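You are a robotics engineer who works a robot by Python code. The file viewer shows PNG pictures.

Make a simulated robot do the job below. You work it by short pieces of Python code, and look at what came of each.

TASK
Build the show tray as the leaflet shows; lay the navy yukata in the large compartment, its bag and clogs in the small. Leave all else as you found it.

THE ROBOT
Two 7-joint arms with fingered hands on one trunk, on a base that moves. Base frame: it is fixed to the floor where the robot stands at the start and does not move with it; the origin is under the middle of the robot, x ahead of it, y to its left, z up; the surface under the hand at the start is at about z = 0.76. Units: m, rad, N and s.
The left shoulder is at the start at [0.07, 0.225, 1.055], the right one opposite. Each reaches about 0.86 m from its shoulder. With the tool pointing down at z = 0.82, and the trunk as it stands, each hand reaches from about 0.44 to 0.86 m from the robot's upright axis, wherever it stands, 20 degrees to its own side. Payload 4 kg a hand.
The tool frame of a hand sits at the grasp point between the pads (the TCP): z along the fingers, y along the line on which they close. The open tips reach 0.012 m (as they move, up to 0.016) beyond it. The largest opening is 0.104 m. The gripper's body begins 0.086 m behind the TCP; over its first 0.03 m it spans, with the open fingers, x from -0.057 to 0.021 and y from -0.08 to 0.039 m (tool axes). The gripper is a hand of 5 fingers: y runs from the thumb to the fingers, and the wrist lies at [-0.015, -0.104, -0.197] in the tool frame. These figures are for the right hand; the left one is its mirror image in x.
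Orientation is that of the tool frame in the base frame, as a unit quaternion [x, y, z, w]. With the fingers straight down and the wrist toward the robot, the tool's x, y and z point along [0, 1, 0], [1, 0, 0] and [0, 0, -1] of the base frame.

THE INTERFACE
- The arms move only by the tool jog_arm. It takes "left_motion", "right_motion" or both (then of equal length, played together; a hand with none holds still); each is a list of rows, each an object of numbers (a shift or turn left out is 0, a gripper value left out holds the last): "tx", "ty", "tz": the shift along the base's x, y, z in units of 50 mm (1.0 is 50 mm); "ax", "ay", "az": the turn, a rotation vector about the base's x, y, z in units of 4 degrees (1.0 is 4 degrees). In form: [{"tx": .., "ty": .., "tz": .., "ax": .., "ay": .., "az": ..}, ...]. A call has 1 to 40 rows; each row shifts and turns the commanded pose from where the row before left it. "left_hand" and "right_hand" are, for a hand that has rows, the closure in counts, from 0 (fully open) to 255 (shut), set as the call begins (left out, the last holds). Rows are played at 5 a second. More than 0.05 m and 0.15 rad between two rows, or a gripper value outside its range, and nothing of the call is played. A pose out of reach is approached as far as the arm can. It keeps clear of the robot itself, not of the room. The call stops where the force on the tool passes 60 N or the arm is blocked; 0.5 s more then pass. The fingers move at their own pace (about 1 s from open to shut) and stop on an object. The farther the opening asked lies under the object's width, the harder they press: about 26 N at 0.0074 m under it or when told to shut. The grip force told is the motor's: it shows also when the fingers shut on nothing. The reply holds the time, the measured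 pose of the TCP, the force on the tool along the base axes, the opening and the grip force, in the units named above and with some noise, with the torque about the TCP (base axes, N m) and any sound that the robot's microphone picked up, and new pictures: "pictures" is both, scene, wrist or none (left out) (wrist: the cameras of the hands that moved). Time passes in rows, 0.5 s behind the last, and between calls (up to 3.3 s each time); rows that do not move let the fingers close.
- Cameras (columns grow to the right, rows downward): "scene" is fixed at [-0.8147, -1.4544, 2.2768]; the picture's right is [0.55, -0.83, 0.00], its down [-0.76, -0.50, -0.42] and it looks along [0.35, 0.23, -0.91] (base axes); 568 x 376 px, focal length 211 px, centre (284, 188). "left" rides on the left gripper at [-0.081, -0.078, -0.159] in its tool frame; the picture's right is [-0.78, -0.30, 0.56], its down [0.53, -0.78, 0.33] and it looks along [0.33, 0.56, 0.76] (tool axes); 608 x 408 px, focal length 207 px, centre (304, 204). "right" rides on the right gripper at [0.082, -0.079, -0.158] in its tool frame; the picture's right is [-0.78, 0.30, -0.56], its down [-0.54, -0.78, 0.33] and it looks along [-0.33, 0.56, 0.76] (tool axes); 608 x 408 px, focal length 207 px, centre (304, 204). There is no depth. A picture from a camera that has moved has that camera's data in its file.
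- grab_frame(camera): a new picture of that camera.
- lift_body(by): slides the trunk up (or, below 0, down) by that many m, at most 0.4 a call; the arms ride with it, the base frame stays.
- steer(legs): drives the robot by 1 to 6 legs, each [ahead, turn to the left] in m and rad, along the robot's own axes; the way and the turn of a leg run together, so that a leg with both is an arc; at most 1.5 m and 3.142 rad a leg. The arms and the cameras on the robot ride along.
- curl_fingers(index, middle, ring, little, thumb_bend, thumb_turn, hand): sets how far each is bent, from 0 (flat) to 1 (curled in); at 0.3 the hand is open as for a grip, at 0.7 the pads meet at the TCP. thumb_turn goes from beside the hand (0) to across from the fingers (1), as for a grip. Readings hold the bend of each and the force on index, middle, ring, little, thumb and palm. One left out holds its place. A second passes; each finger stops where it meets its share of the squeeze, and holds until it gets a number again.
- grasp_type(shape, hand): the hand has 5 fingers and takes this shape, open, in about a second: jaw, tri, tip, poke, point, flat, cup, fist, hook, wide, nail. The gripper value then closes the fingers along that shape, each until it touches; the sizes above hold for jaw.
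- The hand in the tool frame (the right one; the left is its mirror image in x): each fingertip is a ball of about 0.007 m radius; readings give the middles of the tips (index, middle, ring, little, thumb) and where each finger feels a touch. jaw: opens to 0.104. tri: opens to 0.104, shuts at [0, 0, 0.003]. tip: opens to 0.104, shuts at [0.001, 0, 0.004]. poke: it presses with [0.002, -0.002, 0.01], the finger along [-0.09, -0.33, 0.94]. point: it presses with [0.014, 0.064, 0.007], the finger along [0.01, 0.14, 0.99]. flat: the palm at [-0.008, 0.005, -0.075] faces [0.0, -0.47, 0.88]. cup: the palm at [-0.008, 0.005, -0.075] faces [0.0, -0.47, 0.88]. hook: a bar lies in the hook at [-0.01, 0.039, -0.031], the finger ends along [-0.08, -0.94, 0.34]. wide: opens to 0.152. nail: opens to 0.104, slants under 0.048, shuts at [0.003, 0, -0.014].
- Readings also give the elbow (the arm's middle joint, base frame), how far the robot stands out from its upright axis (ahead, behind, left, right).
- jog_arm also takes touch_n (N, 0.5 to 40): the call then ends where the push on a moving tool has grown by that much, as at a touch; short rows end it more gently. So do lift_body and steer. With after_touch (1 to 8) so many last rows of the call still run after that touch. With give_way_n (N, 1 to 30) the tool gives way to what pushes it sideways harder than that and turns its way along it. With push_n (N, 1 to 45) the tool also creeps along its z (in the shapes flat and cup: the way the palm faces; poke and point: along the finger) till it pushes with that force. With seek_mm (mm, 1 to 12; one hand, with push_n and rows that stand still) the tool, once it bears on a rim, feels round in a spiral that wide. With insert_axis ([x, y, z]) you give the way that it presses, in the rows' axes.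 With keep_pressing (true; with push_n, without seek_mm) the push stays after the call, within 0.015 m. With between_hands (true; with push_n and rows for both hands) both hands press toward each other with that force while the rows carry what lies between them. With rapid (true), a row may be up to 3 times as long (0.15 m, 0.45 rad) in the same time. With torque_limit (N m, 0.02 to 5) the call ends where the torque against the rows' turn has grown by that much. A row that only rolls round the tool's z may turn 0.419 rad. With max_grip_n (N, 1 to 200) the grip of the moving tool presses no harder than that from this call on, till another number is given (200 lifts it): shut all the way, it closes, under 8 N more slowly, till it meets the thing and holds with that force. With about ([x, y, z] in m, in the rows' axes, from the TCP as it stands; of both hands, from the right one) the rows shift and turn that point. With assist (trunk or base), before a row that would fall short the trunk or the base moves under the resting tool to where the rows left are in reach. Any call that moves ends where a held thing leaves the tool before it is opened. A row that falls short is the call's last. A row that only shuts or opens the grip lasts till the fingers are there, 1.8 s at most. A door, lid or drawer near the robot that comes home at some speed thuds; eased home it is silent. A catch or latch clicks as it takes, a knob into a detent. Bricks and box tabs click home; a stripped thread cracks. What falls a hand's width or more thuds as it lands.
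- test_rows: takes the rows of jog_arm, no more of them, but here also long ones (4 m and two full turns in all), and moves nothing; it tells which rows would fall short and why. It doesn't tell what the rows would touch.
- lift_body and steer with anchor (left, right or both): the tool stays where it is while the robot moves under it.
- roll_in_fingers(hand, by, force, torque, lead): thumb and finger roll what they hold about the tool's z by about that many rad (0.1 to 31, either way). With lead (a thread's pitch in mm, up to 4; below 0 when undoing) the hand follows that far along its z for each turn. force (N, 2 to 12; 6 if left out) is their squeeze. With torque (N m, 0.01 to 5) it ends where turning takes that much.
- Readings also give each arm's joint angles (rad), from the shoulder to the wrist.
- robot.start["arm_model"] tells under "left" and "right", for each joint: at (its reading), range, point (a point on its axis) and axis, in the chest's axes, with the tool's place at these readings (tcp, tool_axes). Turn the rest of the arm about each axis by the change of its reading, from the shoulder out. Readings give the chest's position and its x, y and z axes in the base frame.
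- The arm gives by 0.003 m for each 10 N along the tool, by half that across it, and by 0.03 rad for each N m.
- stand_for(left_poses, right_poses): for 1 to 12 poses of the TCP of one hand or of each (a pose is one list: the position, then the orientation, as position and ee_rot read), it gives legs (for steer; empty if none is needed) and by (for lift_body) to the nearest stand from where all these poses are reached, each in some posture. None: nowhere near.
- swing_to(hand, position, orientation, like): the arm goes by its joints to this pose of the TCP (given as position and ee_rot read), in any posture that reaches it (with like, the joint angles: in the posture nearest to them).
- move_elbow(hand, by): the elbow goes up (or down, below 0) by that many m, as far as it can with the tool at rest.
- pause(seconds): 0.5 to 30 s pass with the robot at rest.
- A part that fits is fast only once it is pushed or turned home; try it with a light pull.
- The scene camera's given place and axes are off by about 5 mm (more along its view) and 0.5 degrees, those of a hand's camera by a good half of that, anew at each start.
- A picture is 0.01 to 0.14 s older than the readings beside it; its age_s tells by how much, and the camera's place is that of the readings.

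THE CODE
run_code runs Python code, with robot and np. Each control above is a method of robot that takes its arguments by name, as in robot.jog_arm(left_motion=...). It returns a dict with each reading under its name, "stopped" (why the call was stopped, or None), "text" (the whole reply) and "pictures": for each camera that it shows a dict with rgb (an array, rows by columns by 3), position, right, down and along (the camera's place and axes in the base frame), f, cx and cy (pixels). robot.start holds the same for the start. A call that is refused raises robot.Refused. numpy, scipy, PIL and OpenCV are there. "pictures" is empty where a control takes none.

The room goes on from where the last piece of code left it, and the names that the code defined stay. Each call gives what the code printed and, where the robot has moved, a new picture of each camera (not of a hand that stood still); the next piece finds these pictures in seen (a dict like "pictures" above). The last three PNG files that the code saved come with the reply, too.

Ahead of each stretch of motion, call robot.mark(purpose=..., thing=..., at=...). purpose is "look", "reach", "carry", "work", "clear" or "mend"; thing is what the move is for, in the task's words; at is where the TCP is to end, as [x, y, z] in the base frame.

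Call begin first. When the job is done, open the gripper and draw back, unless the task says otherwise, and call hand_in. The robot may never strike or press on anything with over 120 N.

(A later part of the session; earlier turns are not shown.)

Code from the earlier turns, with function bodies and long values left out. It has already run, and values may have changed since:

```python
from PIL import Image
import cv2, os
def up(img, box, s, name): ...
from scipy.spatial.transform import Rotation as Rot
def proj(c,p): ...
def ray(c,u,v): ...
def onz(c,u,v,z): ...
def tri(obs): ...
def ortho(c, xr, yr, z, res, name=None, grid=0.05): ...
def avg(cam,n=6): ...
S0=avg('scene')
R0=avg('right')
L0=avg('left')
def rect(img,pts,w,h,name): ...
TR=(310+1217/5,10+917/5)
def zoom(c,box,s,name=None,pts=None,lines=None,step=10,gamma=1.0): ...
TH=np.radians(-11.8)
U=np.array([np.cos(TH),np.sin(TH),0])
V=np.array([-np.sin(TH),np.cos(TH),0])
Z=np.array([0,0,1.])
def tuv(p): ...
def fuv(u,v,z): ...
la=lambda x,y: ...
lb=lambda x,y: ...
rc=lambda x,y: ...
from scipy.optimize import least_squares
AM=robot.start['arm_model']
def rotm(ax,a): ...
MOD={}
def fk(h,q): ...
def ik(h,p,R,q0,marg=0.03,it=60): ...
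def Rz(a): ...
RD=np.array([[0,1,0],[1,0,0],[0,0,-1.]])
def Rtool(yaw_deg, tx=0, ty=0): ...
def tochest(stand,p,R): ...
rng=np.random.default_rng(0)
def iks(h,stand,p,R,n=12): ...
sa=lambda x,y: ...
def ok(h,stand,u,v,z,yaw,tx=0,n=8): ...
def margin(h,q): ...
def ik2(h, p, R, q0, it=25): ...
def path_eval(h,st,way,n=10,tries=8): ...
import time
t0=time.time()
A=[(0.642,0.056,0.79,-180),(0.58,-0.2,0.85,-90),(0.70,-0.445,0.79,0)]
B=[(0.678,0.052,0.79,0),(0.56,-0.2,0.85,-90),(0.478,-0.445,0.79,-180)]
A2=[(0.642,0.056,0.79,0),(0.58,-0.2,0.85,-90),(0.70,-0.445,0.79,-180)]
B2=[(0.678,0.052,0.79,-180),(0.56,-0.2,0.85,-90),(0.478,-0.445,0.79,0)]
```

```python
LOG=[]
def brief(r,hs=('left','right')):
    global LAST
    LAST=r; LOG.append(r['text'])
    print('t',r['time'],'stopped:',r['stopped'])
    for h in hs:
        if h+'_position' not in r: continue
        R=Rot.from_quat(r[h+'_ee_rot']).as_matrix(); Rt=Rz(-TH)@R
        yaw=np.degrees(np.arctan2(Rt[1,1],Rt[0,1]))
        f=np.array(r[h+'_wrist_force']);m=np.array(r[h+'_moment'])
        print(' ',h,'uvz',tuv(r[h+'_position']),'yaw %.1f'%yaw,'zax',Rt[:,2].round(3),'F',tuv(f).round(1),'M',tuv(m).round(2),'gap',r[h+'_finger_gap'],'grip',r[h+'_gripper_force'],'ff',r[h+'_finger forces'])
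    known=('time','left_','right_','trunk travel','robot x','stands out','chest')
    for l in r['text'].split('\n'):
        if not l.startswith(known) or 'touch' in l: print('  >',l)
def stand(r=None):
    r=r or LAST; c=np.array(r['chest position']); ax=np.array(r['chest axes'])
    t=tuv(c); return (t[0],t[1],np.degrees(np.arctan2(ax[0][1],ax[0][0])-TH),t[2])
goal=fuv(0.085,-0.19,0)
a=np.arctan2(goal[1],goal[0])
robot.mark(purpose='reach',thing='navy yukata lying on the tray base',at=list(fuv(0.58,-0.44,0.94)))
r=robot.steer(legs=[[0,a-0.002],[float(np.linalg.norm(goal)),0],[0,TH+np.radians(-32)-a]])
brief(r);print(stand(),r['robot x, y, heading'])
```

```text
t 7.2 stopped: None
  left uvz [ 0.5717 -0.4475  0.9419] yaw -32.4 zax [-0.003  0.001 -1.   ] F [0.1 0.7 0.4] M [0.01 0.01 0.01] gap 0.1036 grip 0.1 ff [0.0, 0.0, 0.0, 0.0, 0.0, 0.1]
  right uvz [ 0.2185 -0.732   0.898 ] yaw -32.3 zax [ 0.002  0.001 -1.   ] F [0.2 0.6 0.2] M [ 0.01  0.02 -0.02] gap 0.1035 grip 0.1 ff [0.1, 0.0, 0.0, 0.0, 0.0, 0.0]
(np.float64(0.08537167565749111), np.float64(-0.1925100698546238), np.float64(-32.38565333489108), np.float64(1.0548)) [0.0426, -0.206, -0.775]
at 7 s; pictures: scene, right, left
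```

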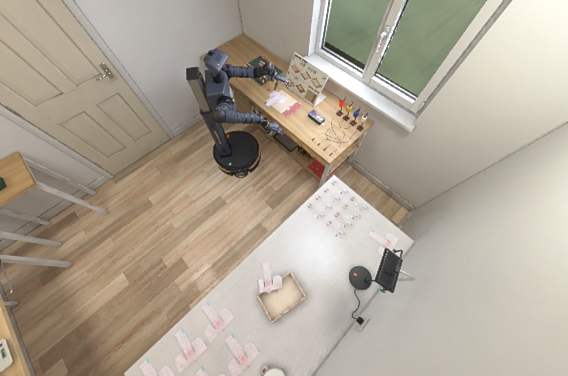

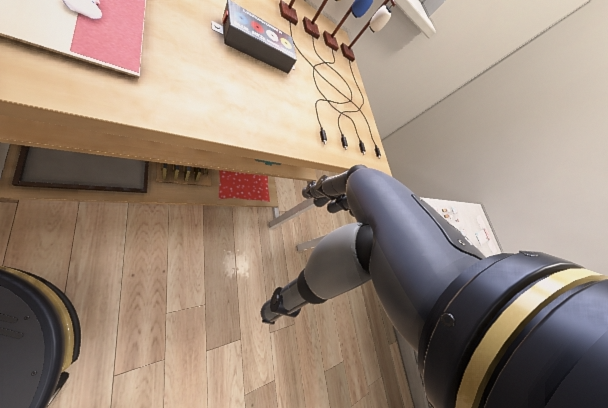

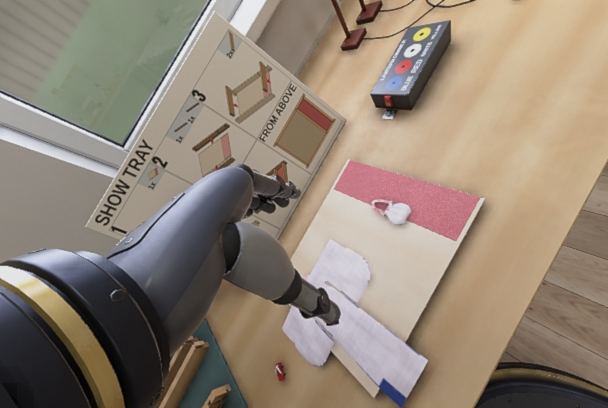

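```python
def orthoT(c,ur,vr,z,res,name=None,grid=0.02,gamma=1.0,lines=None):
    us=np.arange(ur[1],ur[0],-res)-res/2; vs=np.arange(vr[1],vr[0],-res)-res/2
    X,Y=np.meshgrid(us,vs,indexing='ij')
    pts=X[...,None]*U+Y[...,None]*V+z*Z
    uv=proj(c,pts).astype(np.float32)-0.5
    uv[((pts-c['position'])@c['along'])<=0.01]=-100
    im=cv2.remap(np.ascontiguousarray(c['rgb']),uv[...,0],uv[...,1],cv2.INTER_CUBIC)
    if gamma!=1: im=(255*(im/255.)**gamma).astype(np.uint8)
    if grid:
        ov=im.copy();xs=np.arange(np.ceil(ur[0]/grid)*grid,ur[1],grid);ys=np.arange(np.ceil(vr[0]/grid)*grid,vr[1],grid)
        for x in xs: r=int((ur[1]-x)/res+1e-6); cv2.line(ov,(0,r),(im.shape[1],r),(0,200,255),1)
        for y in ys: r=int((vr[1]-y)/res+1e-6); cv2.line(ov,(r,0),(r,im.shape[0]),(0,200,255),1)
        im=cv2.addWeighted(im,0.7,ov,0.3,0)
        fmt='%.2f' if grid>=0.01 else '%.3f'
        for x in xs: r=int((ur[1]-x)/res); cv2.putText(im,fmt%x,(2,r-2),0,0.4,(255,0,0),1)
        for y in ys: r=int((vr[1]-y)/res); cv2.putText(im,fmt%y,(r+2,12),0,0.4,(255,0,0),1)
    if lines:
        for L in lines:
            f=lambda p:(int((vr[1]-p[1])/res*16-8),int((ur[1]-p[0])/res*16-8))
            cv2.line(im,f(L[0]),f(L[1]),L[2] if len(L)>2 else (0,255,0),1,cv2.LINE_AA,4)
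    if name: Image.fromarray(im).save(name)
    return im
L1=avg('left');R1=avg('right');S1=avg('scene')
orthoT(L1,(0.40,0.80),(-0.68,-0.18),0.775,0.0004,'a.png',gamma=1.3)
zoom(L1,(200,10,360,190),7,'b.png')
zoom(R1,(0,0,160,110),8,'c.png',gamma=1.3)
```

```text
at 7 s; pictures: a.png, b.png, c.png
```

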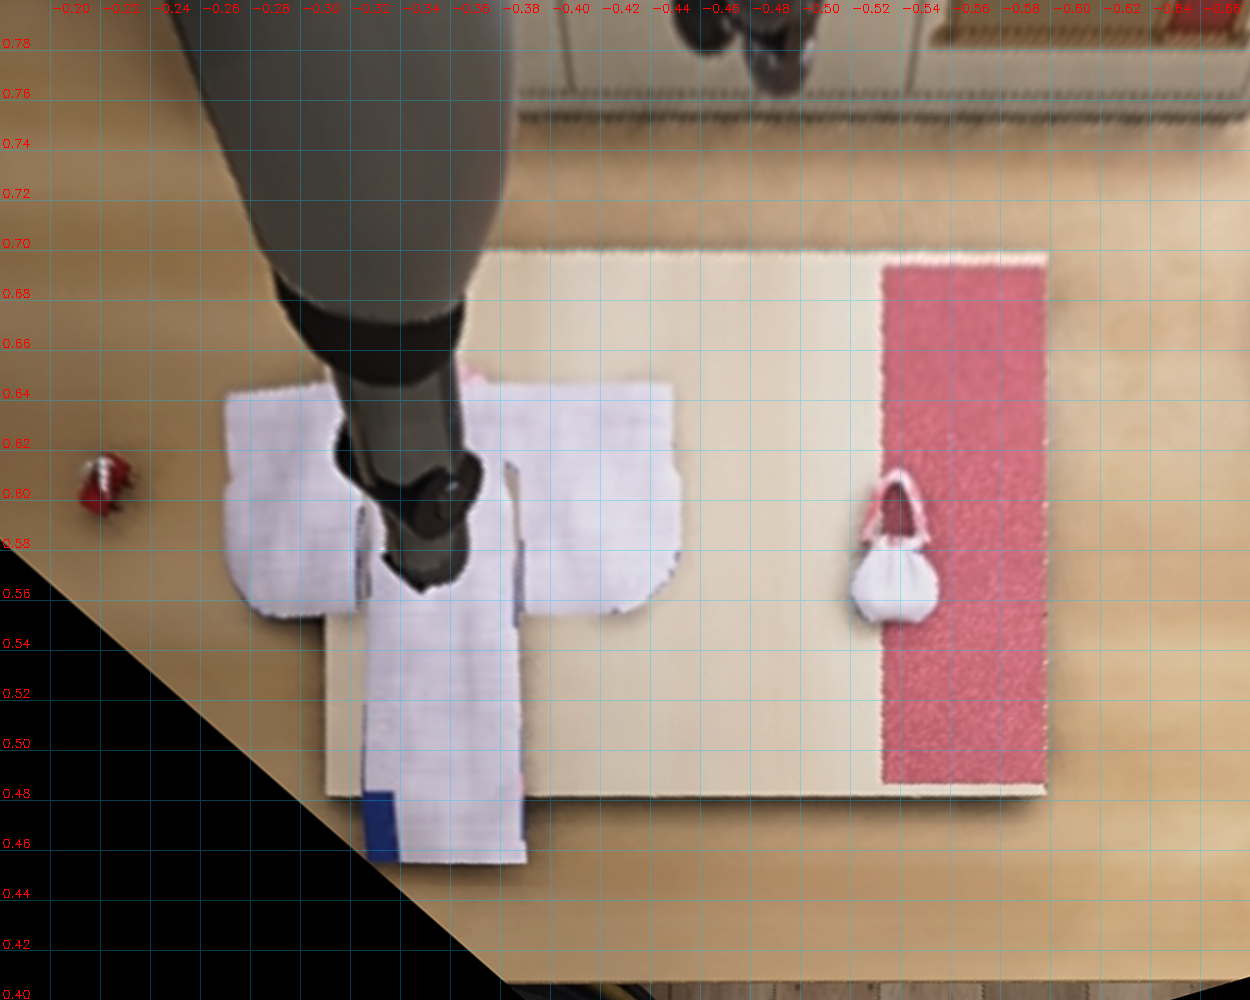

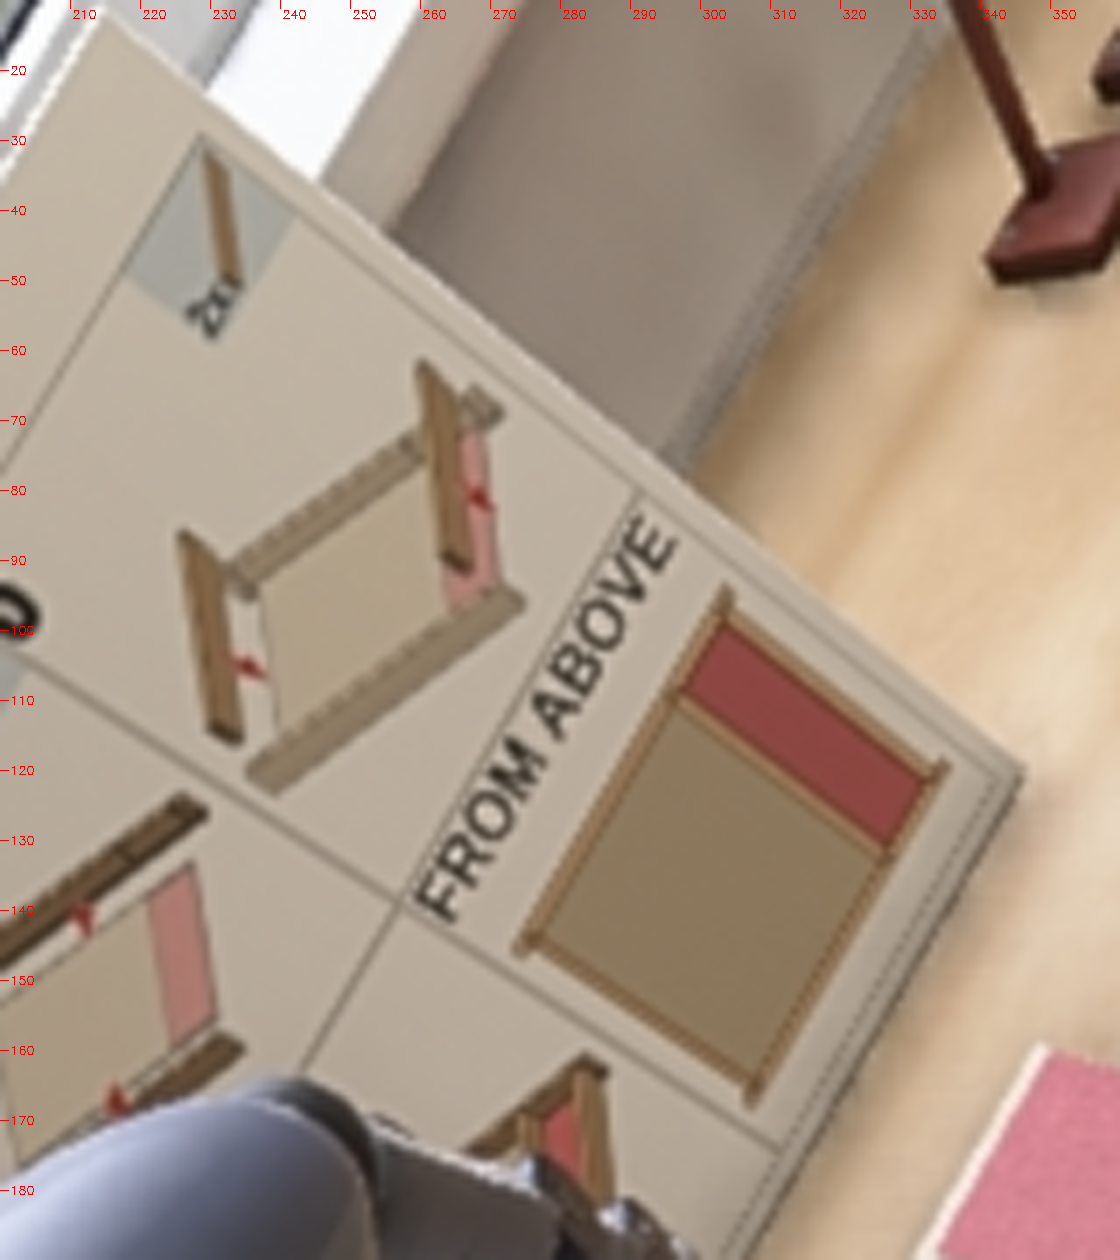

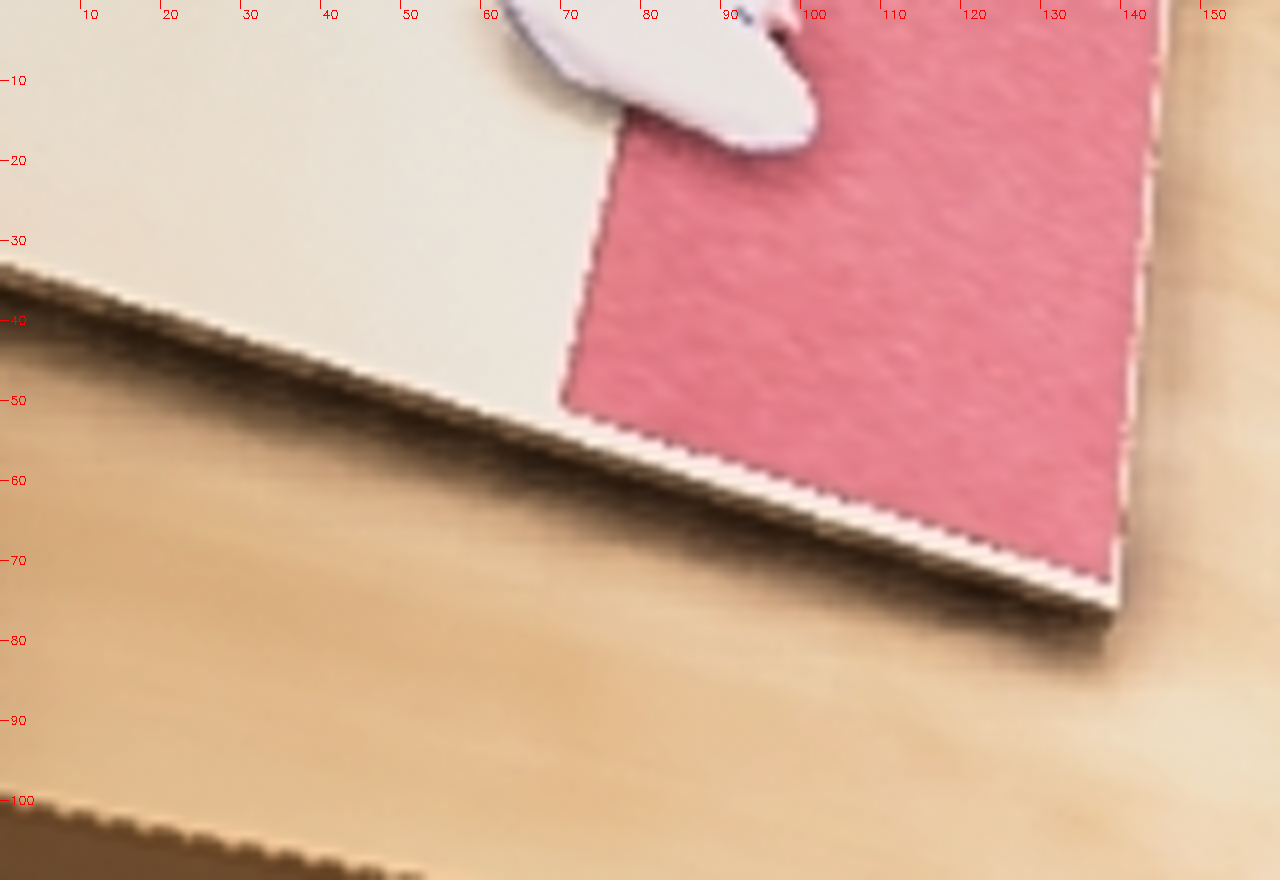

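```python
from scipy.interpolate import PchipInterpolator
def pose6(p,R,near=None):
    M=RD.T@Rz(-TH)@R   # = Rz(-yaw about tool z) Ry(ty) Rx(tx)
    a,ty,tx=Rot.from_matrix(M).as_euler('ZYX',degrees=True)
    yaw=-a
    if near is not None: yaw+=360*round((near-yaw)/360)
    return np.r_[tuv(p),yaw,tx,ty]
YAW={'left':-30,'right':-30}
def cur(h,r=None):
    r=r or LAST
    w=pose6(np.array(r[h+'_position']),Rot.from_quat(r[h+'_ee_rot']).as_matrix(),YAW[h]); YAW[h]=w[3]; return w
def PR(w): return fuv(*w[:3]),Rtool(*w[3:6])
def full(w): return np.r_[w,np.zeros(6-len(w))]
def plan(w0,ways,vmax=0.04,wmax=7.5):
    W=[np.array(w0,float)]+[full(np.array(w,float)) for w in ways]
    d=[max(np.linalg.norm(b[:3]-a[:3])/vmax,np.linalg.norm(b[3:]-a[3:])/wmax,1e-3) for a,b in zip(W[:-1],W[1:])]
    s=np.r_[0,np.cumsum(d)]
    f=PchipInterpolator(s,np.array(W))
    ss=np.linspace(0,s[-1],400);Q=f(ss)
    dl=np.maximum(np.linalg.norm(np.diff(Q[:,:3],axis=0),axis=1)/vmax,np.linalg.norm(np.diff(Q[:,3:],axis=0),axis=1)/wmax)+1e-9
    L=np.r_[0,np.cumsum(dl)]
    return (lambda x:f(np.interp(x*L[-1],L,ss))),L[-1]
def prof(n):
    if n<=2: return np.linspace(0,1,n+1)
    k=np.arange(n)+0.5; w=np.minimum(1,np.minimum(k/2.0,(n-k)/2.5)); return np.r_[0,np.cumsum(w)]/w.sum()
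def torows(Ws):
    rows=[]
    for a,b in zip(Ws[:-1],Ws[1:]):
        pa,Ra=PR(a);pb,Rb=PR(b);t=(pb-pa)/0.05;rv=np.degrees(Rot.from_matrix(Rb@Ra.T).as_rotvec())/4
        rows.append(dict(zip(('tx','ty','tz','ax','ay','az'),[round(float(x),5) for x in np.r_[t,rv]])))
    return rows
CMD={}
def mkrows(left=None,right=None,vmax=0.04,wmax=7.5,n=None,hold=0,fromcmd=False):
    pl={};
    for h,ways in (('left',left),('right',right)):
        if ways is not None: pl[h]=plan(CMD[h] if fromcmd and h in CMD else cur(h),ways,vmax,wmax)
    L=max(v[1] for v in pl.values())
    if n is None: n=int(np.ceil(L+2.25)) if L>1.5 else max(2,int(np.ceil(L*2)))
    x=prof(n);out={};paths={}
    for h,(f,_) in pl.items():
        Ws=[f(t) for t in x];paths[h]=Ws;out[h+'_motion']=torows(Ws)+[{'tx':0.0}]*hold
    return out,paths
def test(**kw):
    rows,paths=mkrows(**kw); r=robot.test_rows(**rows); print(len(list(rows.values())[0]),'rows:',r['text']); return r
def go(left=None,right=None,vmax=0.04,wmax=7.5,n=None,hold=0,fromcmd=False,**kw):
    rows,paths=mkrows(left,right,vmax,wmax,n,hold,fromcmd)
    r=robot.jog_arm(**rows,**kw)
    for h in paths:
        CMD[h]=paths[h][-1]; YAW[h]=paths[h][-1][3]
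    brief(r,list(paths)); return r
def still(h,n=3,**kw):
    r=robot.jog_arm(**{h+'_motion':[{'tx':0.0}]*n},**kw); brief(r,[h]); return r
def mark(p,thing,w): robot.mark(purpose=p,thing=thing,at=[float(x) for x in fuv(*w[:3])])
print(cur('left'),cur('right'))
st=stand()
def bestq(h,st,w,n=10):
    w=full(np.array(w,float));out=[]
    for q in iks(h,st,*PR(w),n):
        for _ in range(6): q,e=ik2(h,*tochest(st,*PR(w)),q)
        if e<1e-3: out.append((margin(h,q).min(),q))
    return max(out,key=lambda t:t[0]) if out else None
for z in (1.055,1.15):
    s=st[:3]+(z,)
    for yaw in (-90,-45,0,45,70,90): print(z,'right bag',yaw,bestq('right',s,(0.567,-0.538,0.785,yaw)))
    for w in [(0.615,-0.357,0.785,0),(0.51,-0.05,0.97,-90),(0.51,0.0,0.95,-90),(0.51,-0.16,0.78,-90),(0.51,0.1,0.78,-90)]: print(z,'left',w,bestq('left',s,w))
print([robot.grab_frame(camera='left')['pictures']['left']['position'] for i in range(3)])
orthoT(L1,(0.38,0.95),(-1.1,-0.55),0.764,0.0006,'a.png',grid=0.05)
orthoT(S1,(-0.9,0.5),(-2.1,-1.2),0.75,0.0012,'b.png',grid=0)
```

```text
[  0.5717  -0.4475   0.9419 -32.4047   0.1502  -0.061 ] [  0.2185  -0.732    0.898  -32.2992  -0.0447   0.1055]
1.055 right bag -90 (np.float64(0.41214715247296746), array([ 1.742 ,  0.0107, -2.0661,  1.3026,  1.3774, -1.5649,  2.2982]))
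1.055 right bag -45 (np.float64(0.45952338062502385), array([ 1.3744,  0.3448, -1.5408,  1.6329, -2.4028,  1.5131, -1.606 ]))
1.055 right bag 0 (np.float64(0.6880577616225356), array([ 1.6324,  0.4954, -1.8776,  1.6487, -2.0174,  0.7864, -2.311 ]))
1.055 right bag 45 (np.float64(0.6898199987677598), array([ 1.6146,  0.4588, -1.8758,  1.3436,  2.0971, -0.7599, -0.7129]))
1.055 right bag 70 (np.float64(0.7355410243543248), array([ 1.4623,  0.354 , -1.6131,  1.0687,  2.1268, -1.1775, -1.2267]))
1.055 right bag 90 (np.float64(0.5287268050527028), array([ 1.4378,  0.202 , -1.5439,  0.7979, -1.0158,  1.4784,  1.5426]))
1.055 left (0.615, -0.357, 0.785, 0) (np.float64(0.4750830349695132), array([ 1.8067,  0.5104, -2.0905,  1.9358, -2.1202,  1.4131, -1.0304]))
1.055 left (0.51, -0.05, 0.97, -90) (np.float64(0.21362483179740543), array([-0.4681,  1.1937,  1.1811,  2.2996,  2.0682, -1.7054, -0.3676]))
1.055 left (0.51, 0.0, 0.95, -90) (np.float64(0.2591917637023329), array([ 1.0154,  2.2851, -0.9741,  2.2541, -0.6266,  1.1246,  2.0314]))
1.055 left (0.51, -0.16, 0.78, -90) (np.float64(0.12099748638503893), array([-0.1806,  0.8237,  0.2442,  2.3923, -1.8286,  1.5003,  2.7126]))
1.055 left (0.51, 0.1, 0.78, -90) (np.float64(0.4572318421553363), array([ 2.0404,  0.4961,  1.9403,  2.056 ,  1.2587,  1.4928, -0.2151]))
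1.15 right bag -90 (np.float64(0.4060573583465943), array([ 1.4686,  0.0046, -1.9862,  1.1788, -2.019 ,  1.5605, -0.839 ]))
1.15 right bag -45 (np.float64(0.681787045086564), array([ 1.3025,  0.3062, -1.7279,  1.5205,  0.6536, -1.3253,  1.6533]))
1.15 right bag 0 (np.float64(0.675897260561815), array([ 1.4277,  0.4546, -1.8897,  1.5365,  0.9188, -0.6903,  0.8878]))
1.15 right bag 45 (np.float64(0.6440850141296417), array([ 0.8178,  0.2427, -0.7207,  1.2221, -2.0173,  1.3018,  2.329 ]))
1.15 right bag 70 (np.float64(0.6900626199956461), array([ 1.2388,  0.2886, -1.4787,  0.9245,  1.9568, -1.1596, -1.3389]))
1.15 right bag 90 (np.float64(0.4970528105747861), array([ 1.3775,  0.0956, -1.8656,  0.5914, -0.7535,  1.3451,  1.3144]))
1.15 left (0.615, -0.357, 0.785, 0) (np.float64(0.430830394472562), array([ 1.4029,  0.5422, -1.896 ,  1.8224, -2.4315,  1.4832, -1.0875]))
1.15 left (0.51, -0.05, 0.97, -90) (np.float64(0.13896045647380229), array([-0.6197,  0.987 ,  1.0331,  2.3743,  1.8353, -1.5885, -0.5675]))
1.15 left (0.51, 0.0, 0.95, -90) (np.float64(0.20978129497009812), array([-0.7361,  0.8627,  1.1511,  2.3035,  1.8455, -1.6594, -0.7694]))
1.15 left (0.51, -0.16, 0.78, -90) (np.float64(0.26392966476394575), array([-0.0036,  1.4163, -0.5823,  2.2493,  1.2615, -0.6088, -0.3215]))
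1.15 left (0.51, 0.1, 0.78, -90) (np.float64(0.5755679733813086), array([ 0.2575,  1.9901, -1.4383,  1.9346,  0.0569,  0.5851,  0.6676]))
[array([ 0.355 , -0.5587,  1.1017]), array([ 0.355 , -0.5587,  1.1017]), array([ 0.355 , -0.5587,  1.1017])]
at 7 s; pictures: a.png, b.png
```

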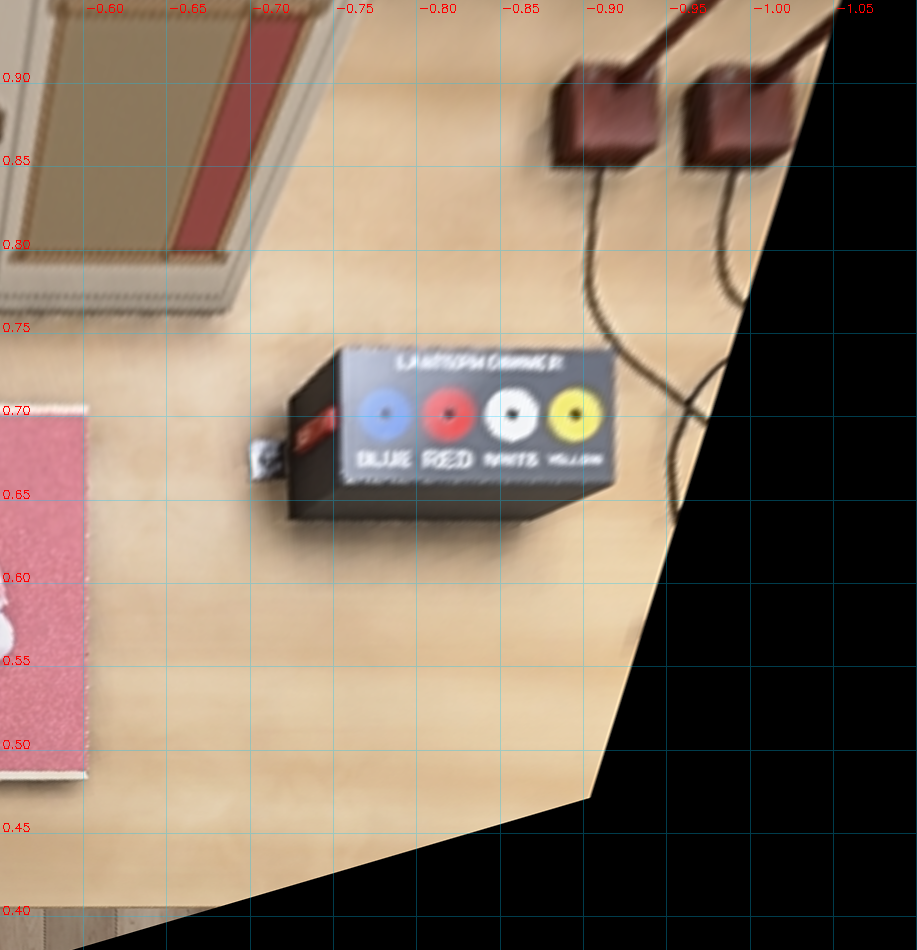

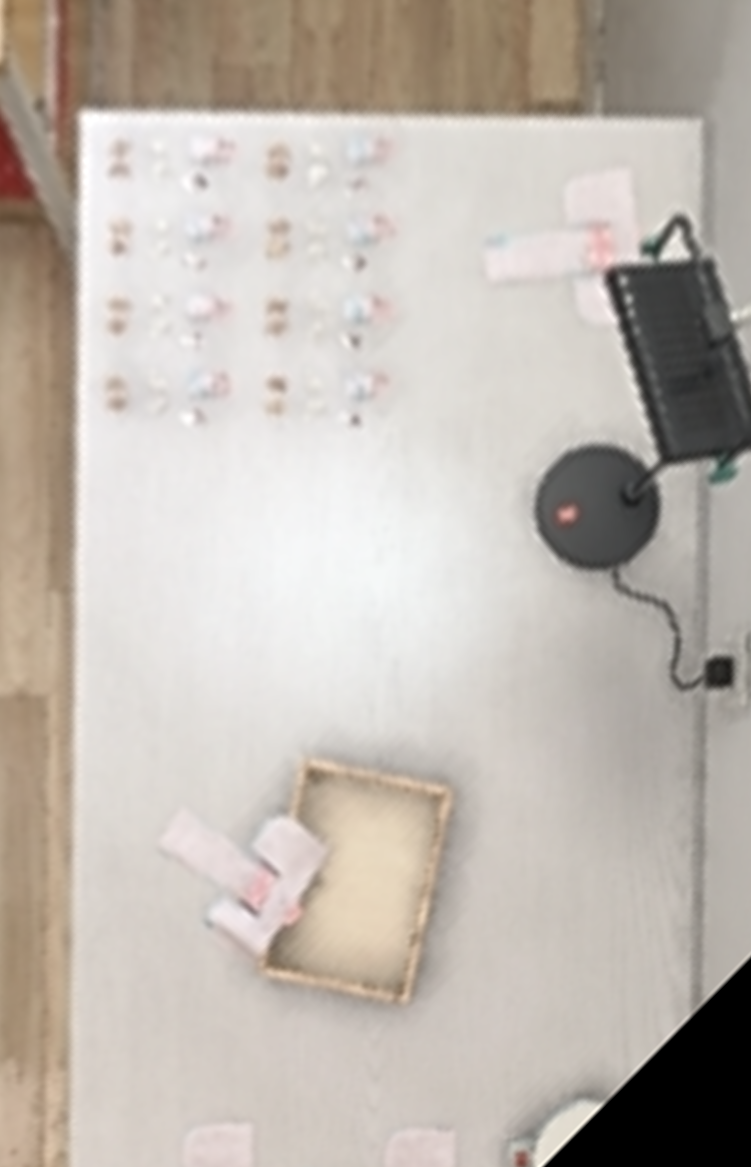

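```python
w=(0.566,-0.538,0.83,-90)
test(left=[w])
mark('reach','bag of the yukata',(0.566,-0.538,0.785))
r=robot.grasp_type(shape='tri',hand='left');brief(r,['left']);print(r['left_fingertips'],r['left_bend'])
r=go(left=[w],left_hand=115);print(r['left_fingertips'],r['left_bend'],r['left_joint angles'],r['left_elbow'])
```

```text
10 rows: every row is in reach
left fingertips at the last pose, as now bent (base frame): [[0.427, -0.698, 0.827], [0.443, -0.702, 0.826], [0.46, -0.707, 0.83], [0.475, -0.707, 0.849], [0.457, -0.585, 0.828]]
t 8.1 stopped: None
  left uvz [ 0.5718 -0.4474  0.9418] yaw -32.4 zax [-0.003  0.001 -1.   ] F [-0.1 -0.6  0.2] M [-0.02  0.01  0.01] gap 0.1019 grip 0.1 ff [0.0, 0.0, 0.0, 0.0, 0.0, 0.0]
[[-0.008, 0.0582, 0.0029], [0.009, 0.0597, 0.0048], [0.0243, -0.0059, -0.0511], [0.0367, -0.007, -0.0565], [0.0, -0.0588, 0.0027]] [0.31, 0.3, 0.92, 0.92, 0.3, 0.97]
t 10.5 stopped: None
  left uvz [ 0.5665 -0.5382  0.8286] yaw -89.9 zax [ 0.002 -0.002 -1.   ] F [ 0.1 -0.6 -0.8] M [0.   0.03 0.  ] gap 0.0565 grip 0.0 ff [0.0, 0.0, 0.0, 0.0, 0.0, 0.0]
  > left joints allow a turn about the tool's z of: [1.396, -2.618]
[[-0.0089, 0.035, 0.0036], [0.0091, 0.0353, 0.0032], [0.0248, -0.0073, -0.0555], [0.0353, -0.008, -0.0621], [0.0005, -0.0369, 0.0035]] [0.48, 0.48, 0.95, 0.96, 0.49, 1.0] [1.117, 0.248, -0.963, 1.443, 1.065, -1.3, -0.051] [0.5054, -0.2519, 0.924]
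at 10 s; pictures: scene, left
```

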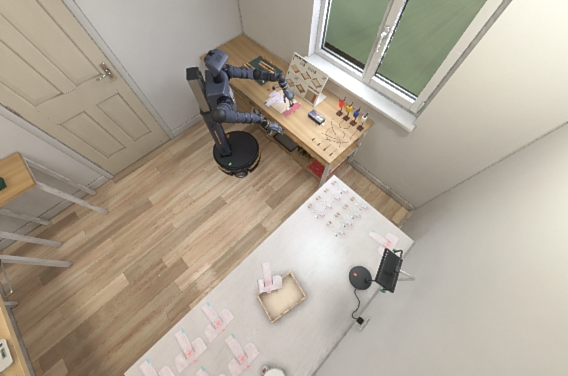

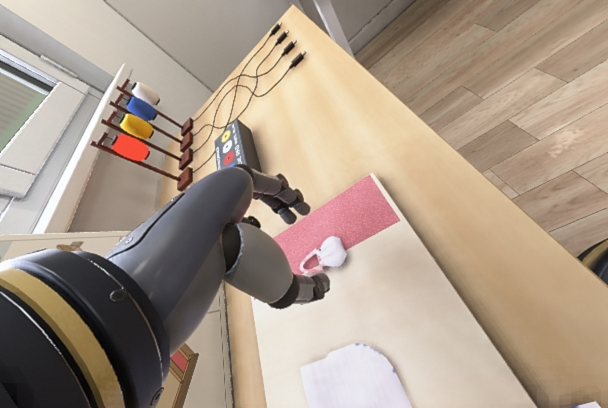

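```python
L2=avg('left')
zoom(L2,(270,160,420,310),8,'a.png',gamma=1.3)
a=orthoT(L2,(0.46,0.66),(-0.62,-0.48),0.775,0.00025,None,grid=0.01,gamma=1.4)
b=orthoT(L1,(0.46,0.66),(-0.62,-0.48),0.775,0.00025,None,grid=0.01,gamma=1.4)
c=orthoT(R1,(0.46,0.66),(-0.62,-0.48),0.775,0.00025,None,grid=0.01,gamma=1.4)
Image.fromarray(np.hstack([a,b,c])).save('b.png')
```

```text
at 10 s; pictures: a.png, b.png
```

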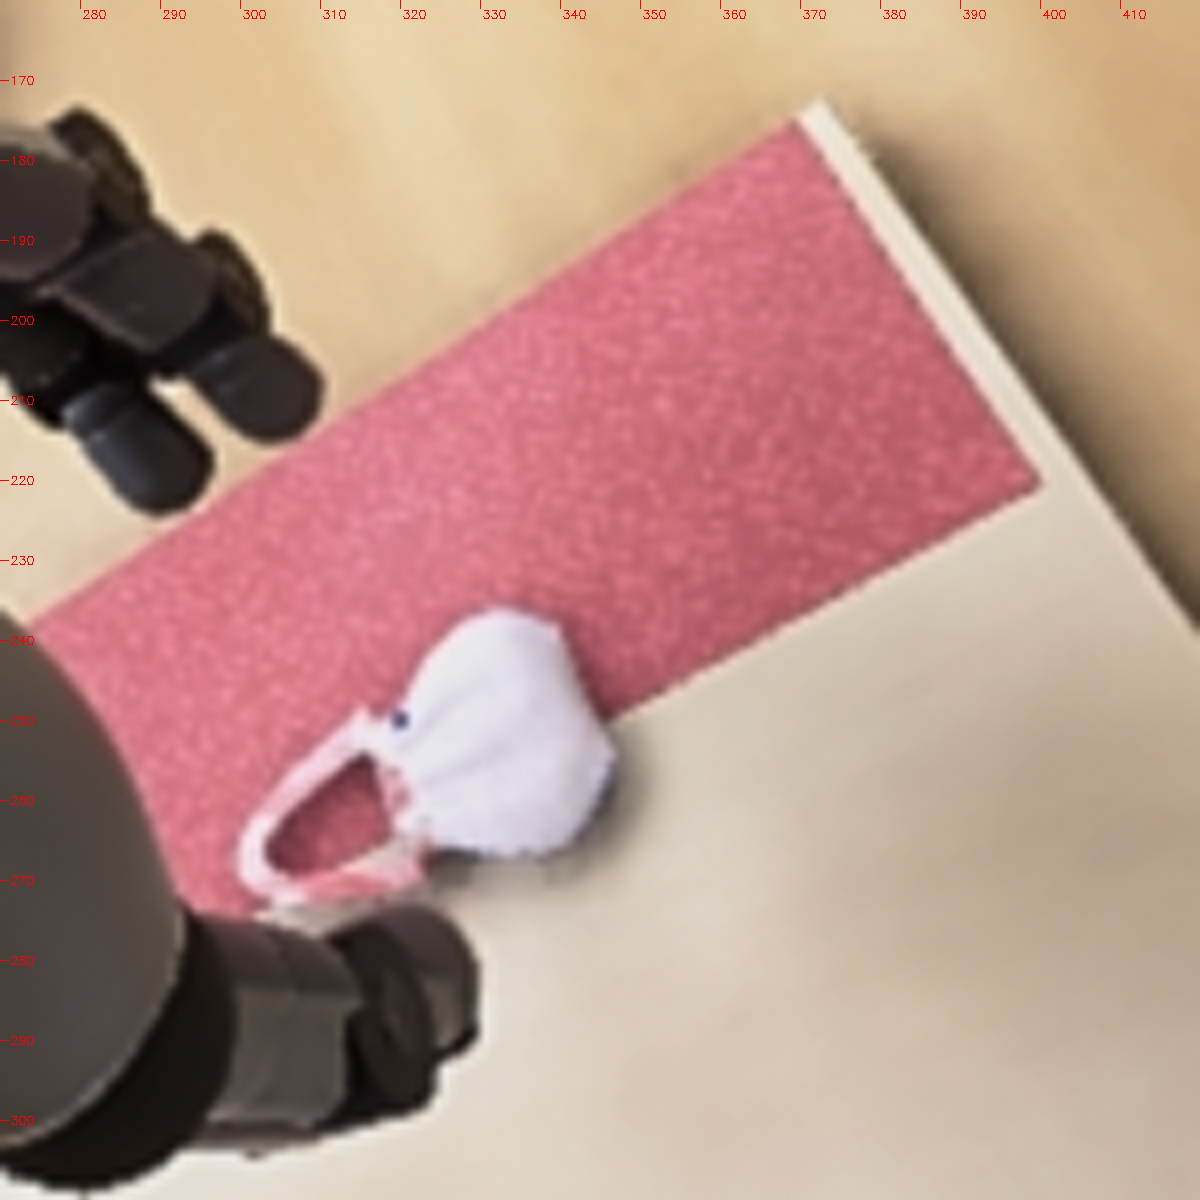

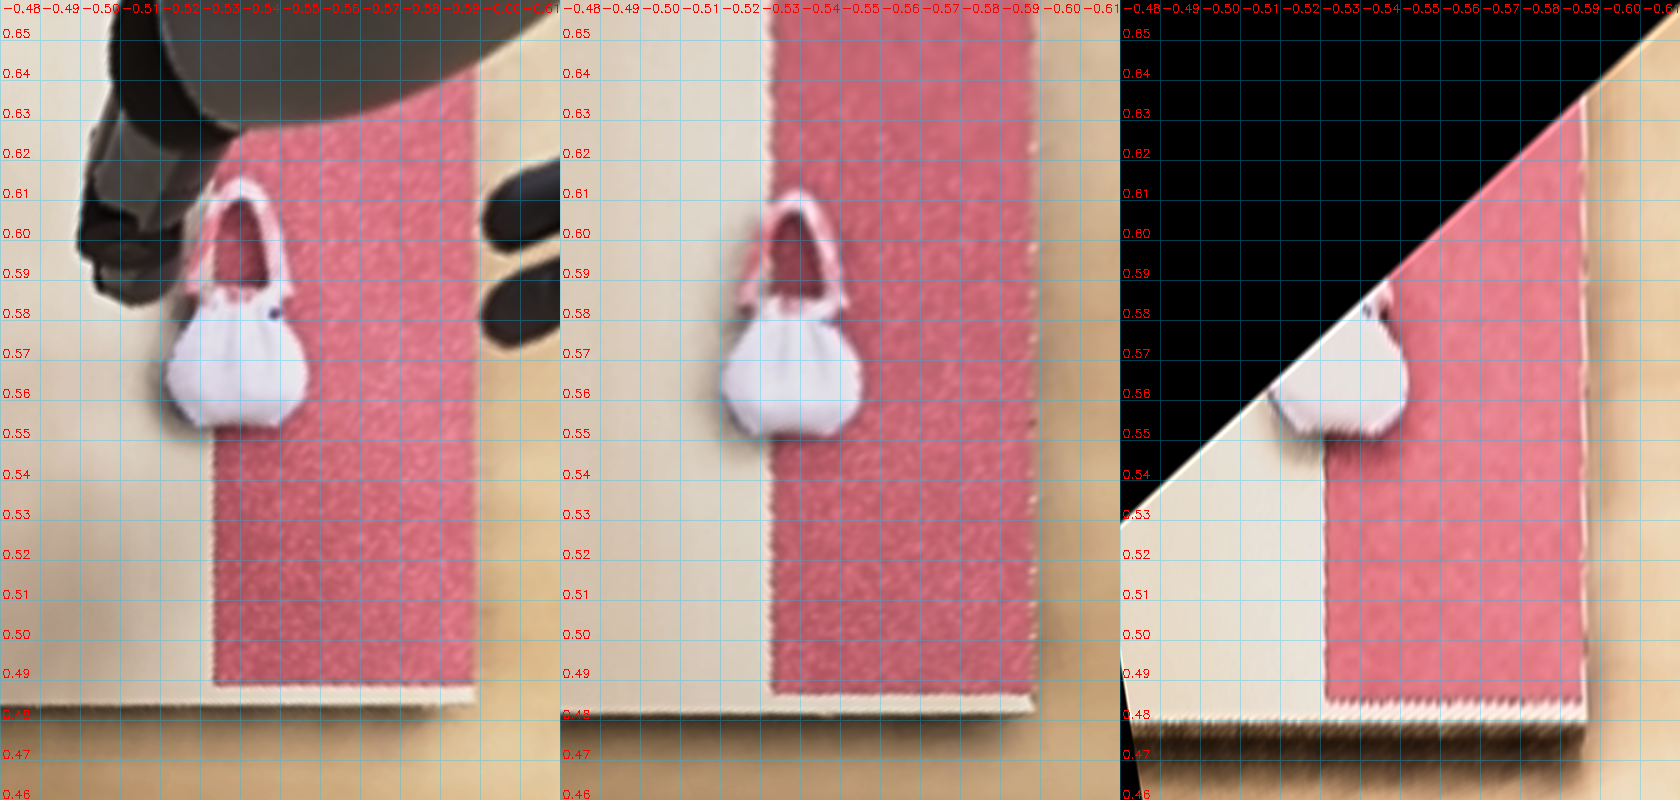

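```python
from scipy.ndimage import map_coordinates, gaussian_filter1d
for c,h in ((L0,'left'),(L1,'left'),(L2,'left'),(R0,'right'),(R1,'right')): c['hand']=h
CAL={'left':np.zeros(6),'right':np.zeros(6)}
def adj(c,k):
    M=np.array([c['right'],c['down'],c['along']]).T
    u_,_,vt=np.linalg.svd(M);M=u_@vt
    M2=M@Rot.from_rotvec(k[3:]).as_matrix()
    d=dict(c);d['position']=c['position']+M@k[:3];d['right'],d['down'],d['along']=M2.T;return d
def cal(c): return adj(c,CAL[c['hand']])
def edge_pts(c,A,B,n=12,s=3.0,minmag=6,ch=None,pol=0):
    img=c['rgb'].astype(float);out=[]
    A=np.asarray(A);B=np.asarray(B)
    ts=np.arange(-s-1.5,s+1.51,0.125)
    for t in np.linspace(0,1,n):
        p=A+(B-A)*t
        if (p-c['position'])@c['along']<0.02: continue
        a=proj(c,p);d=proj(c,p+(B-A)*1e-3)-a;d/=np.linalg.norm(d);nn=np.array([-d[1],d[0]])
        if not(s+3<a[0]<img.shape[1]-s-3 and s+3<a[1]<img.shape[0]-s-3): continue
        prof_=np.zeros((len(ts),3))
        for o in (-1.5,-.75,0,.75,1.5):
            xy=a+o*d+ts[:,None]*nn-0.5
            for k in range(3): prof_[:,k]+=map_coordinates(img[...,k],[xy[:,1],xy[:,0]],order=1)/5
        g=gaussian_filter1d(prof_,4,axis=0,order=1,mode='nearest')*8
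        gm=np.linalg.norm(g,axis=1)/np.sqrt(3) if ch is None else np.abs(g@ch)
        if pol: gm=gm*((g.mean(1) if ch is None else g@ch)*pol>0)
        ok_=np.abs(ts)<=s;i=np.argmax(gm*ok_)
        if gm[i]<minmag or abs(ts[i])>=s-0.1: continue
        out.append(a+ts[i]*nn)
    return np.array(out).reshape(-1,2)
def line_res(c,A,B,pts):
    n=np.cross(A-c['position'],B-c['position']);nc=np.array([n@c['right'],n@c['down'],n@c['along']])
    return ((pts[:,0]-c['cx'])*nc[0]+(pts[:,1]-c['cy'])*nc[1]+c['f']*nc[2])/np.hypot(nc[0],nc[1])
def frame(u,v,z,yaw):
    Rm=Rz(TH+np.radians(yaw));o=fuv(u,v,z)
    return lambda a,b,c_=0:o+Rm@np.array([a,b,c_])
# board model: centre u,v, top z, yaw, width, length, red width, red start
def board_edges(x):
    F=frame(*x[:4]);w,l,rw,rs=x[4]/2,x[5]/2,x[6]/2,x[7]
    return {'near':(F(-w,l),F(-w,-l)),'far':(F(w,l),F(w,-l)),'left':(F(-w,l),F(w,l)),'right':(F(-w,-l),F(w,-l)),
      'rnear':(F(-rw,rs),F(-rw,-l)),'rfar':(F(rw,rs),F(rw,-l)),'rleft':(F(-rw,rs),F(rw,rs))}
xb=np.array([0.591,-0.4545,0.775,0,0.219,0.288,0.208,-0.078])
spec={'L1':(L1,{'near':[(0.32,0.97)],'far':[(0.3,0.97)],'left':[(0.03,0.3)],'right':[(0.05,0.95)],'rnear':[(0.1,0.9)],'rfar':[(0.1,0.9)],'rleft':[(0.03,0.27),(0.65,0.97)]}),
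'L2':(L2,{'near':[(0.35,0.97)],'far':[(0.4,0.6)],'right':[(0.03,0.6)],'rnear':[(0.1,0.9)],'rleft':[(0.03,0.27)]}),
'R0':(R0,{'near':[(0.45,0.97)],'left':[(0.03,0.3)],'right':[(0.03,0.25)],'rnear':[(0.1,0.9)],'rleft':[(0.03,0.27)]}),
'R1':(R1,{'near':[(0.45,0.97)],'right':[(0.03,0.6)],'rnear':[(0.1,0.9)],'rleft':[(0.03,0.27)]})}
ims=[]
for k,(c,sp) in spec.items():
    E=board_edges(xb); ims.append(orthoT(c,(0.46,0.72),(-0.62,-0.29),0.775,0.0005,None,grid=0,lines=[(tuv(a),tuv(b)) for a,b in E.values()]))
Image.fromarray(np.vstack([np.hstack(ims[:2]),np.hstack(ims[2:])])).save('a.png')
```

```text
at 10 s; pictures: a.png
```

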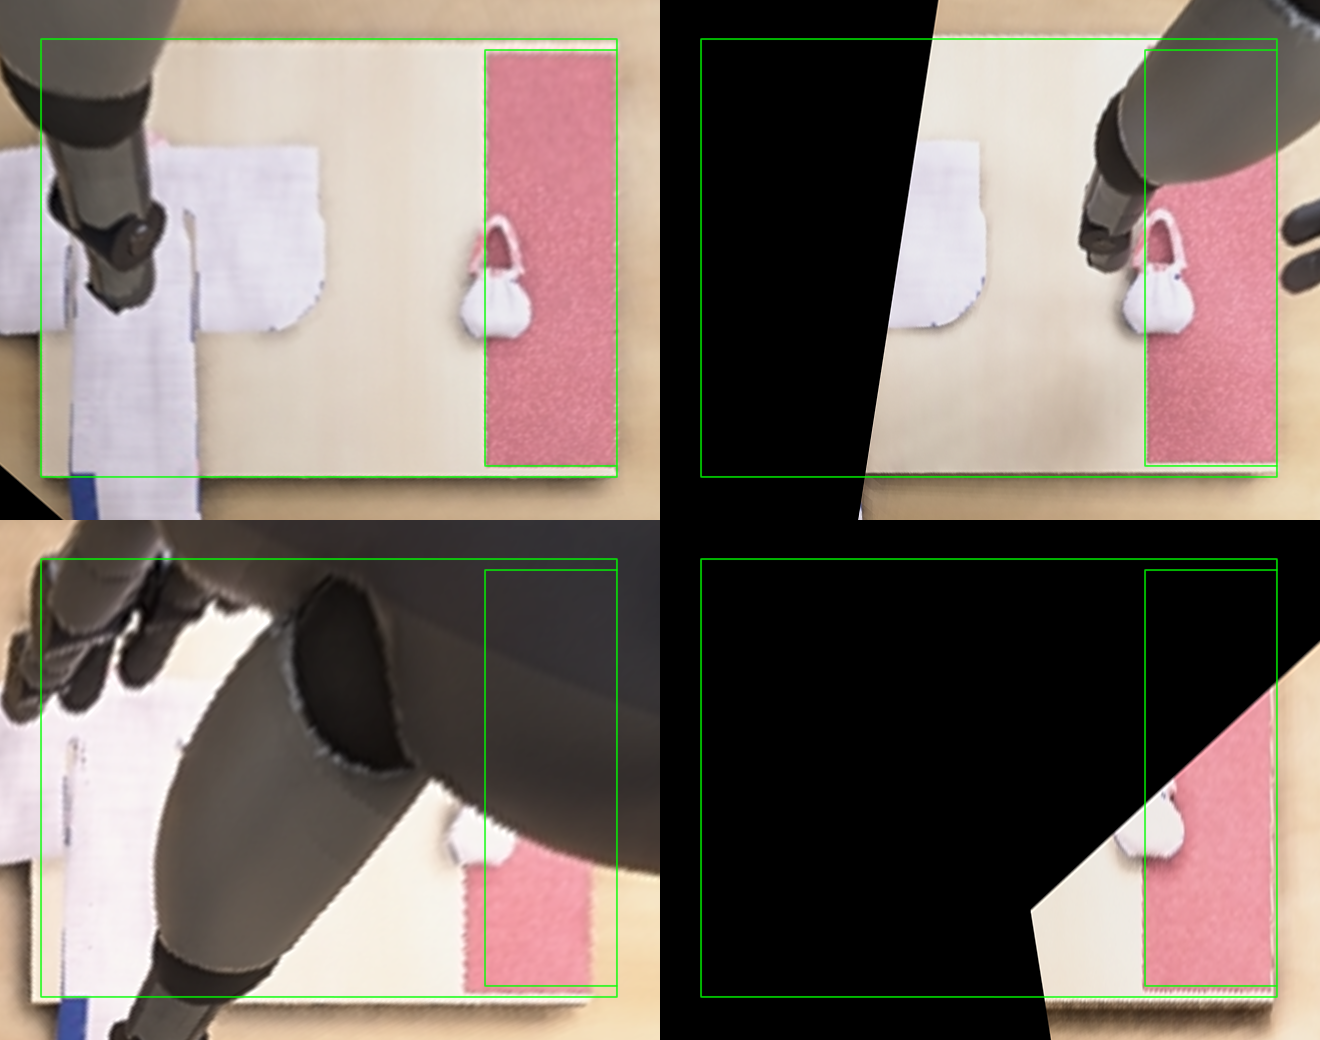

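```python
def o2p(c,px,py,ur,vr,z,res): return proj(c,fuv(ur[1]-py*res,vr[1]-px*res,z))
o1=lambda c,x,y:(c,*o2p(c,x,y,(0.40,0.80),(-0.68,-0.18),0.775,0.0004))
l2=lambda x,y:(L2,270+x/8,160+y/8); r1=lambda x,y:(R1,x/8,y/8); r0=lambda x,y:(R0,245+x/6,165+y/6); l1=lambda x,y:(L1,200+x/7,10+y/7)
PTS={'ntoR':[la(1127,793),rc(447,908)],'ntiR':[la(1070,725),rc(498,892)],'ftiR':[la(946,570),rc(612,850)],'ftoR':[la(893,508),rc(660,836)],
 'e1t':[la(515,163),rc(915,708)],'matNR':[(L0,280+1247/4,557/4),rc(338,1183)],'matFR':[(L0,280+738/4,77/4),rc(1107,718)],
 'NR':[o1(L1,1047,795),l2(820,98),r1(1119,606),r0(844,1190)],'redNR':[o1(L1,883,782),l2(1043,484),r1(562,407),r0(703,1063)],
 'NL':[o1(L1,326,795),r0(99,585)],'leafTR':[l1(103,10),(R0,*TR)]}
def toolpt(r,h,p): return np.array(r[h+'_position'])+Rot.from_quat(r[h+'_ee_rot']).apply(p)
FIX=[(L2,toolpt(LAST,'left',[-0.0087,0.0352,0.0035]),(270+270/8,160+388/8)),(L2,toolpt(LAST,'left',[0.0089,0.0352,0.0035]),(270+160/8,160+461/8))]
for c,p,uv in FIX: print(proj(c,p),uv)
def ba_points():
    names=list(PTS);x0=np.r_[np.zeros(12),np.concatenate([tri(PTS[n])[0] for n in names])]
    def res(x):
        K={'left':x[:6],'right':x[6:12]};out=[]
        for i,n in enumerate(names):
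            for c,u,v in PTS[n]: out+=list((proj(adj(c,K[c['hand']]),x[12+3*i:15+3*i])-[u,v])/0.4)
        for c,p,uv in FIX: out+=list((proj(adj(c,K[c['hand']]),p)-uv)/0.7)
        for k in K.values(): out+=list(k[:3]/0.003)+list(k[3:]/0.005)
        return np.array(out)
    s=least_squares(res,x0,x_scale=0.001);print(s.x[:6],s.x[6:12],np.sqrt(np.mean(s.fun**2)))
    for i,n in enumerate(names): print(n,tuv(s.x[12+3*i:15+3*i]))
    print(s.fun.round(1))
    return s.x
x=ba_points();CAL['left']=x[:6];CAL['right']=x[6:12]
```

```text
[305.8391 209.6675] (303.75, 208.5)
[292.8348 218.4615] (290.0, 217.625)
[ 0.0027  0.001   0.0033  0.0011 -0.0017 -0.0062] [ 0.0014 -0.0005  0.0011 -0.0074  0.0066 -0.0009] 0.5747893163034373
ntoR [ 0.6334 -0.1125  0.7972]
ntiR [ 0.6457 -0.1139  0.7967]
ftiR [ 0.6749 -0.117   0.797 ]
ftoR [ 0.6883 -0.1186  0.7963]
e1t [ 0.7825 -0.1207  0.7955]
matNR [ 0.6024 -0.1284  0.7614]
matFR [ 0.9034 -0.1326  0.7601]
NR [ 0.4838 -0.6014  0.7687]
redNR [ 0.4879 -0.5353  0.7692]
NL [ 0.4819 -0.3114  0.7685]
leafTR [ 0.8989 -0.6804  1.0261]
[-0.1 -0.3 -0.4  0.2 -0.  -0.2 -0.3  0.2 -0.  -0.2 -0.3  0.1 -0.1 -0.2 -0.3  0.2 -0.  -0.1 -0.1  0.1  0.1  1.   1.2 -0.7 -0.1 -0.2 -0.2  0.1 -1.4 -0.3  0.6
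  0.2  0.4 -0.3 -0.4  1.8  0.7  0.2  0.1 -0.4 -0.1  0.2  0.4 -1.6  0.   0.   0.  -0.   0.1  0.   0.1 -0.1 -0.4  0.6  0.4  0.3  0.9  0.3  1.1  0.2 -0.3 -1.2
  0.5 -0.2  0.4 -1.5  1.3 -0.2]
at 10 s; pictures: none, as the robot has not moved
```

```python
c=cal(L2); print(tuv(onz(c,*proj(L2,fuv(0.5665,-0.539,0.775)),0.775)), tuv(onz(cal(L1),*proj(L1,fuv(0.564,-0.538,0.775)),0.775)))
w=(0.568,-0.5405,0.79,-90)
r=go(left=[w],vmax=0.02)
def descend(h,dz,touch=2.0,step=0.002,**kw):
    n=max(1,int(round(abs(dz)/step)))
    r=robot.jog_arm(**{h+'_motion':[{'tz':-dz/n/0.05}]*n},touch_n=touch,**kw);brief(r,[h]);CMD.pop(h,None);return r
r=descend('left',0.018,touch=2.0)
print(r['left_fingertips'])
```

```text
[ 0.5643 -0.5381  0.775 ] [ 0.5636 -0.5386  0.775 ]
t 11.7 stopped: None
  left uvz [ 0.569  -0.5407  0.7912] yaw -89.9 zax [ 0.    -0.002 -1.   ] F [ 1.1 -0.2  0.3] M [-0.01 -0.    0.  ] gap 0.0565 grip 0.1 ff [0.0, 0.0, 0.0, 0.1, 0.1, 0.0]
  > left joints allow a turn about the tool's z of: [1.222, -2.443]
t 13.6 stopped: stopped in row 7 (left hand): the force on the tool changed by as much as was asked; the commanded pose now lies on the row's line, as far along as the tool got
  left uvz [ 0.5677 -0.5406  0.7815] yaw -89.9 zax [ 0.002 -0.004 -1.   ] F [ 0.6 -0.2  1.1] M [-0.02 -0.    0.04] gap 0.0565 grip 0.0 ff [0.0, 0.6, 0.0, 0.1, 0.1, 0.1]
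  > left_touch: [-, [0.0125, 0.0358, 0.0122], -, -, -]
  > left joints allow a turn about the tool's z of: [1.222, -2.443]
  > stopped in row 7 (left hand): the force on the tool changed by as much as was asked; the commanded pose now lies on the row's line, as far along as the tool got
[[-0.0089, 0.035, 0.0036], [0.0078, 0.0356, 0.0039], [0.0248, -0.0073, -0.0555], [0.0353, -0.008, -0.0621], [-0.0001, -0.0365, 0.0029]]
at 14 s; pictures: scene, left
```

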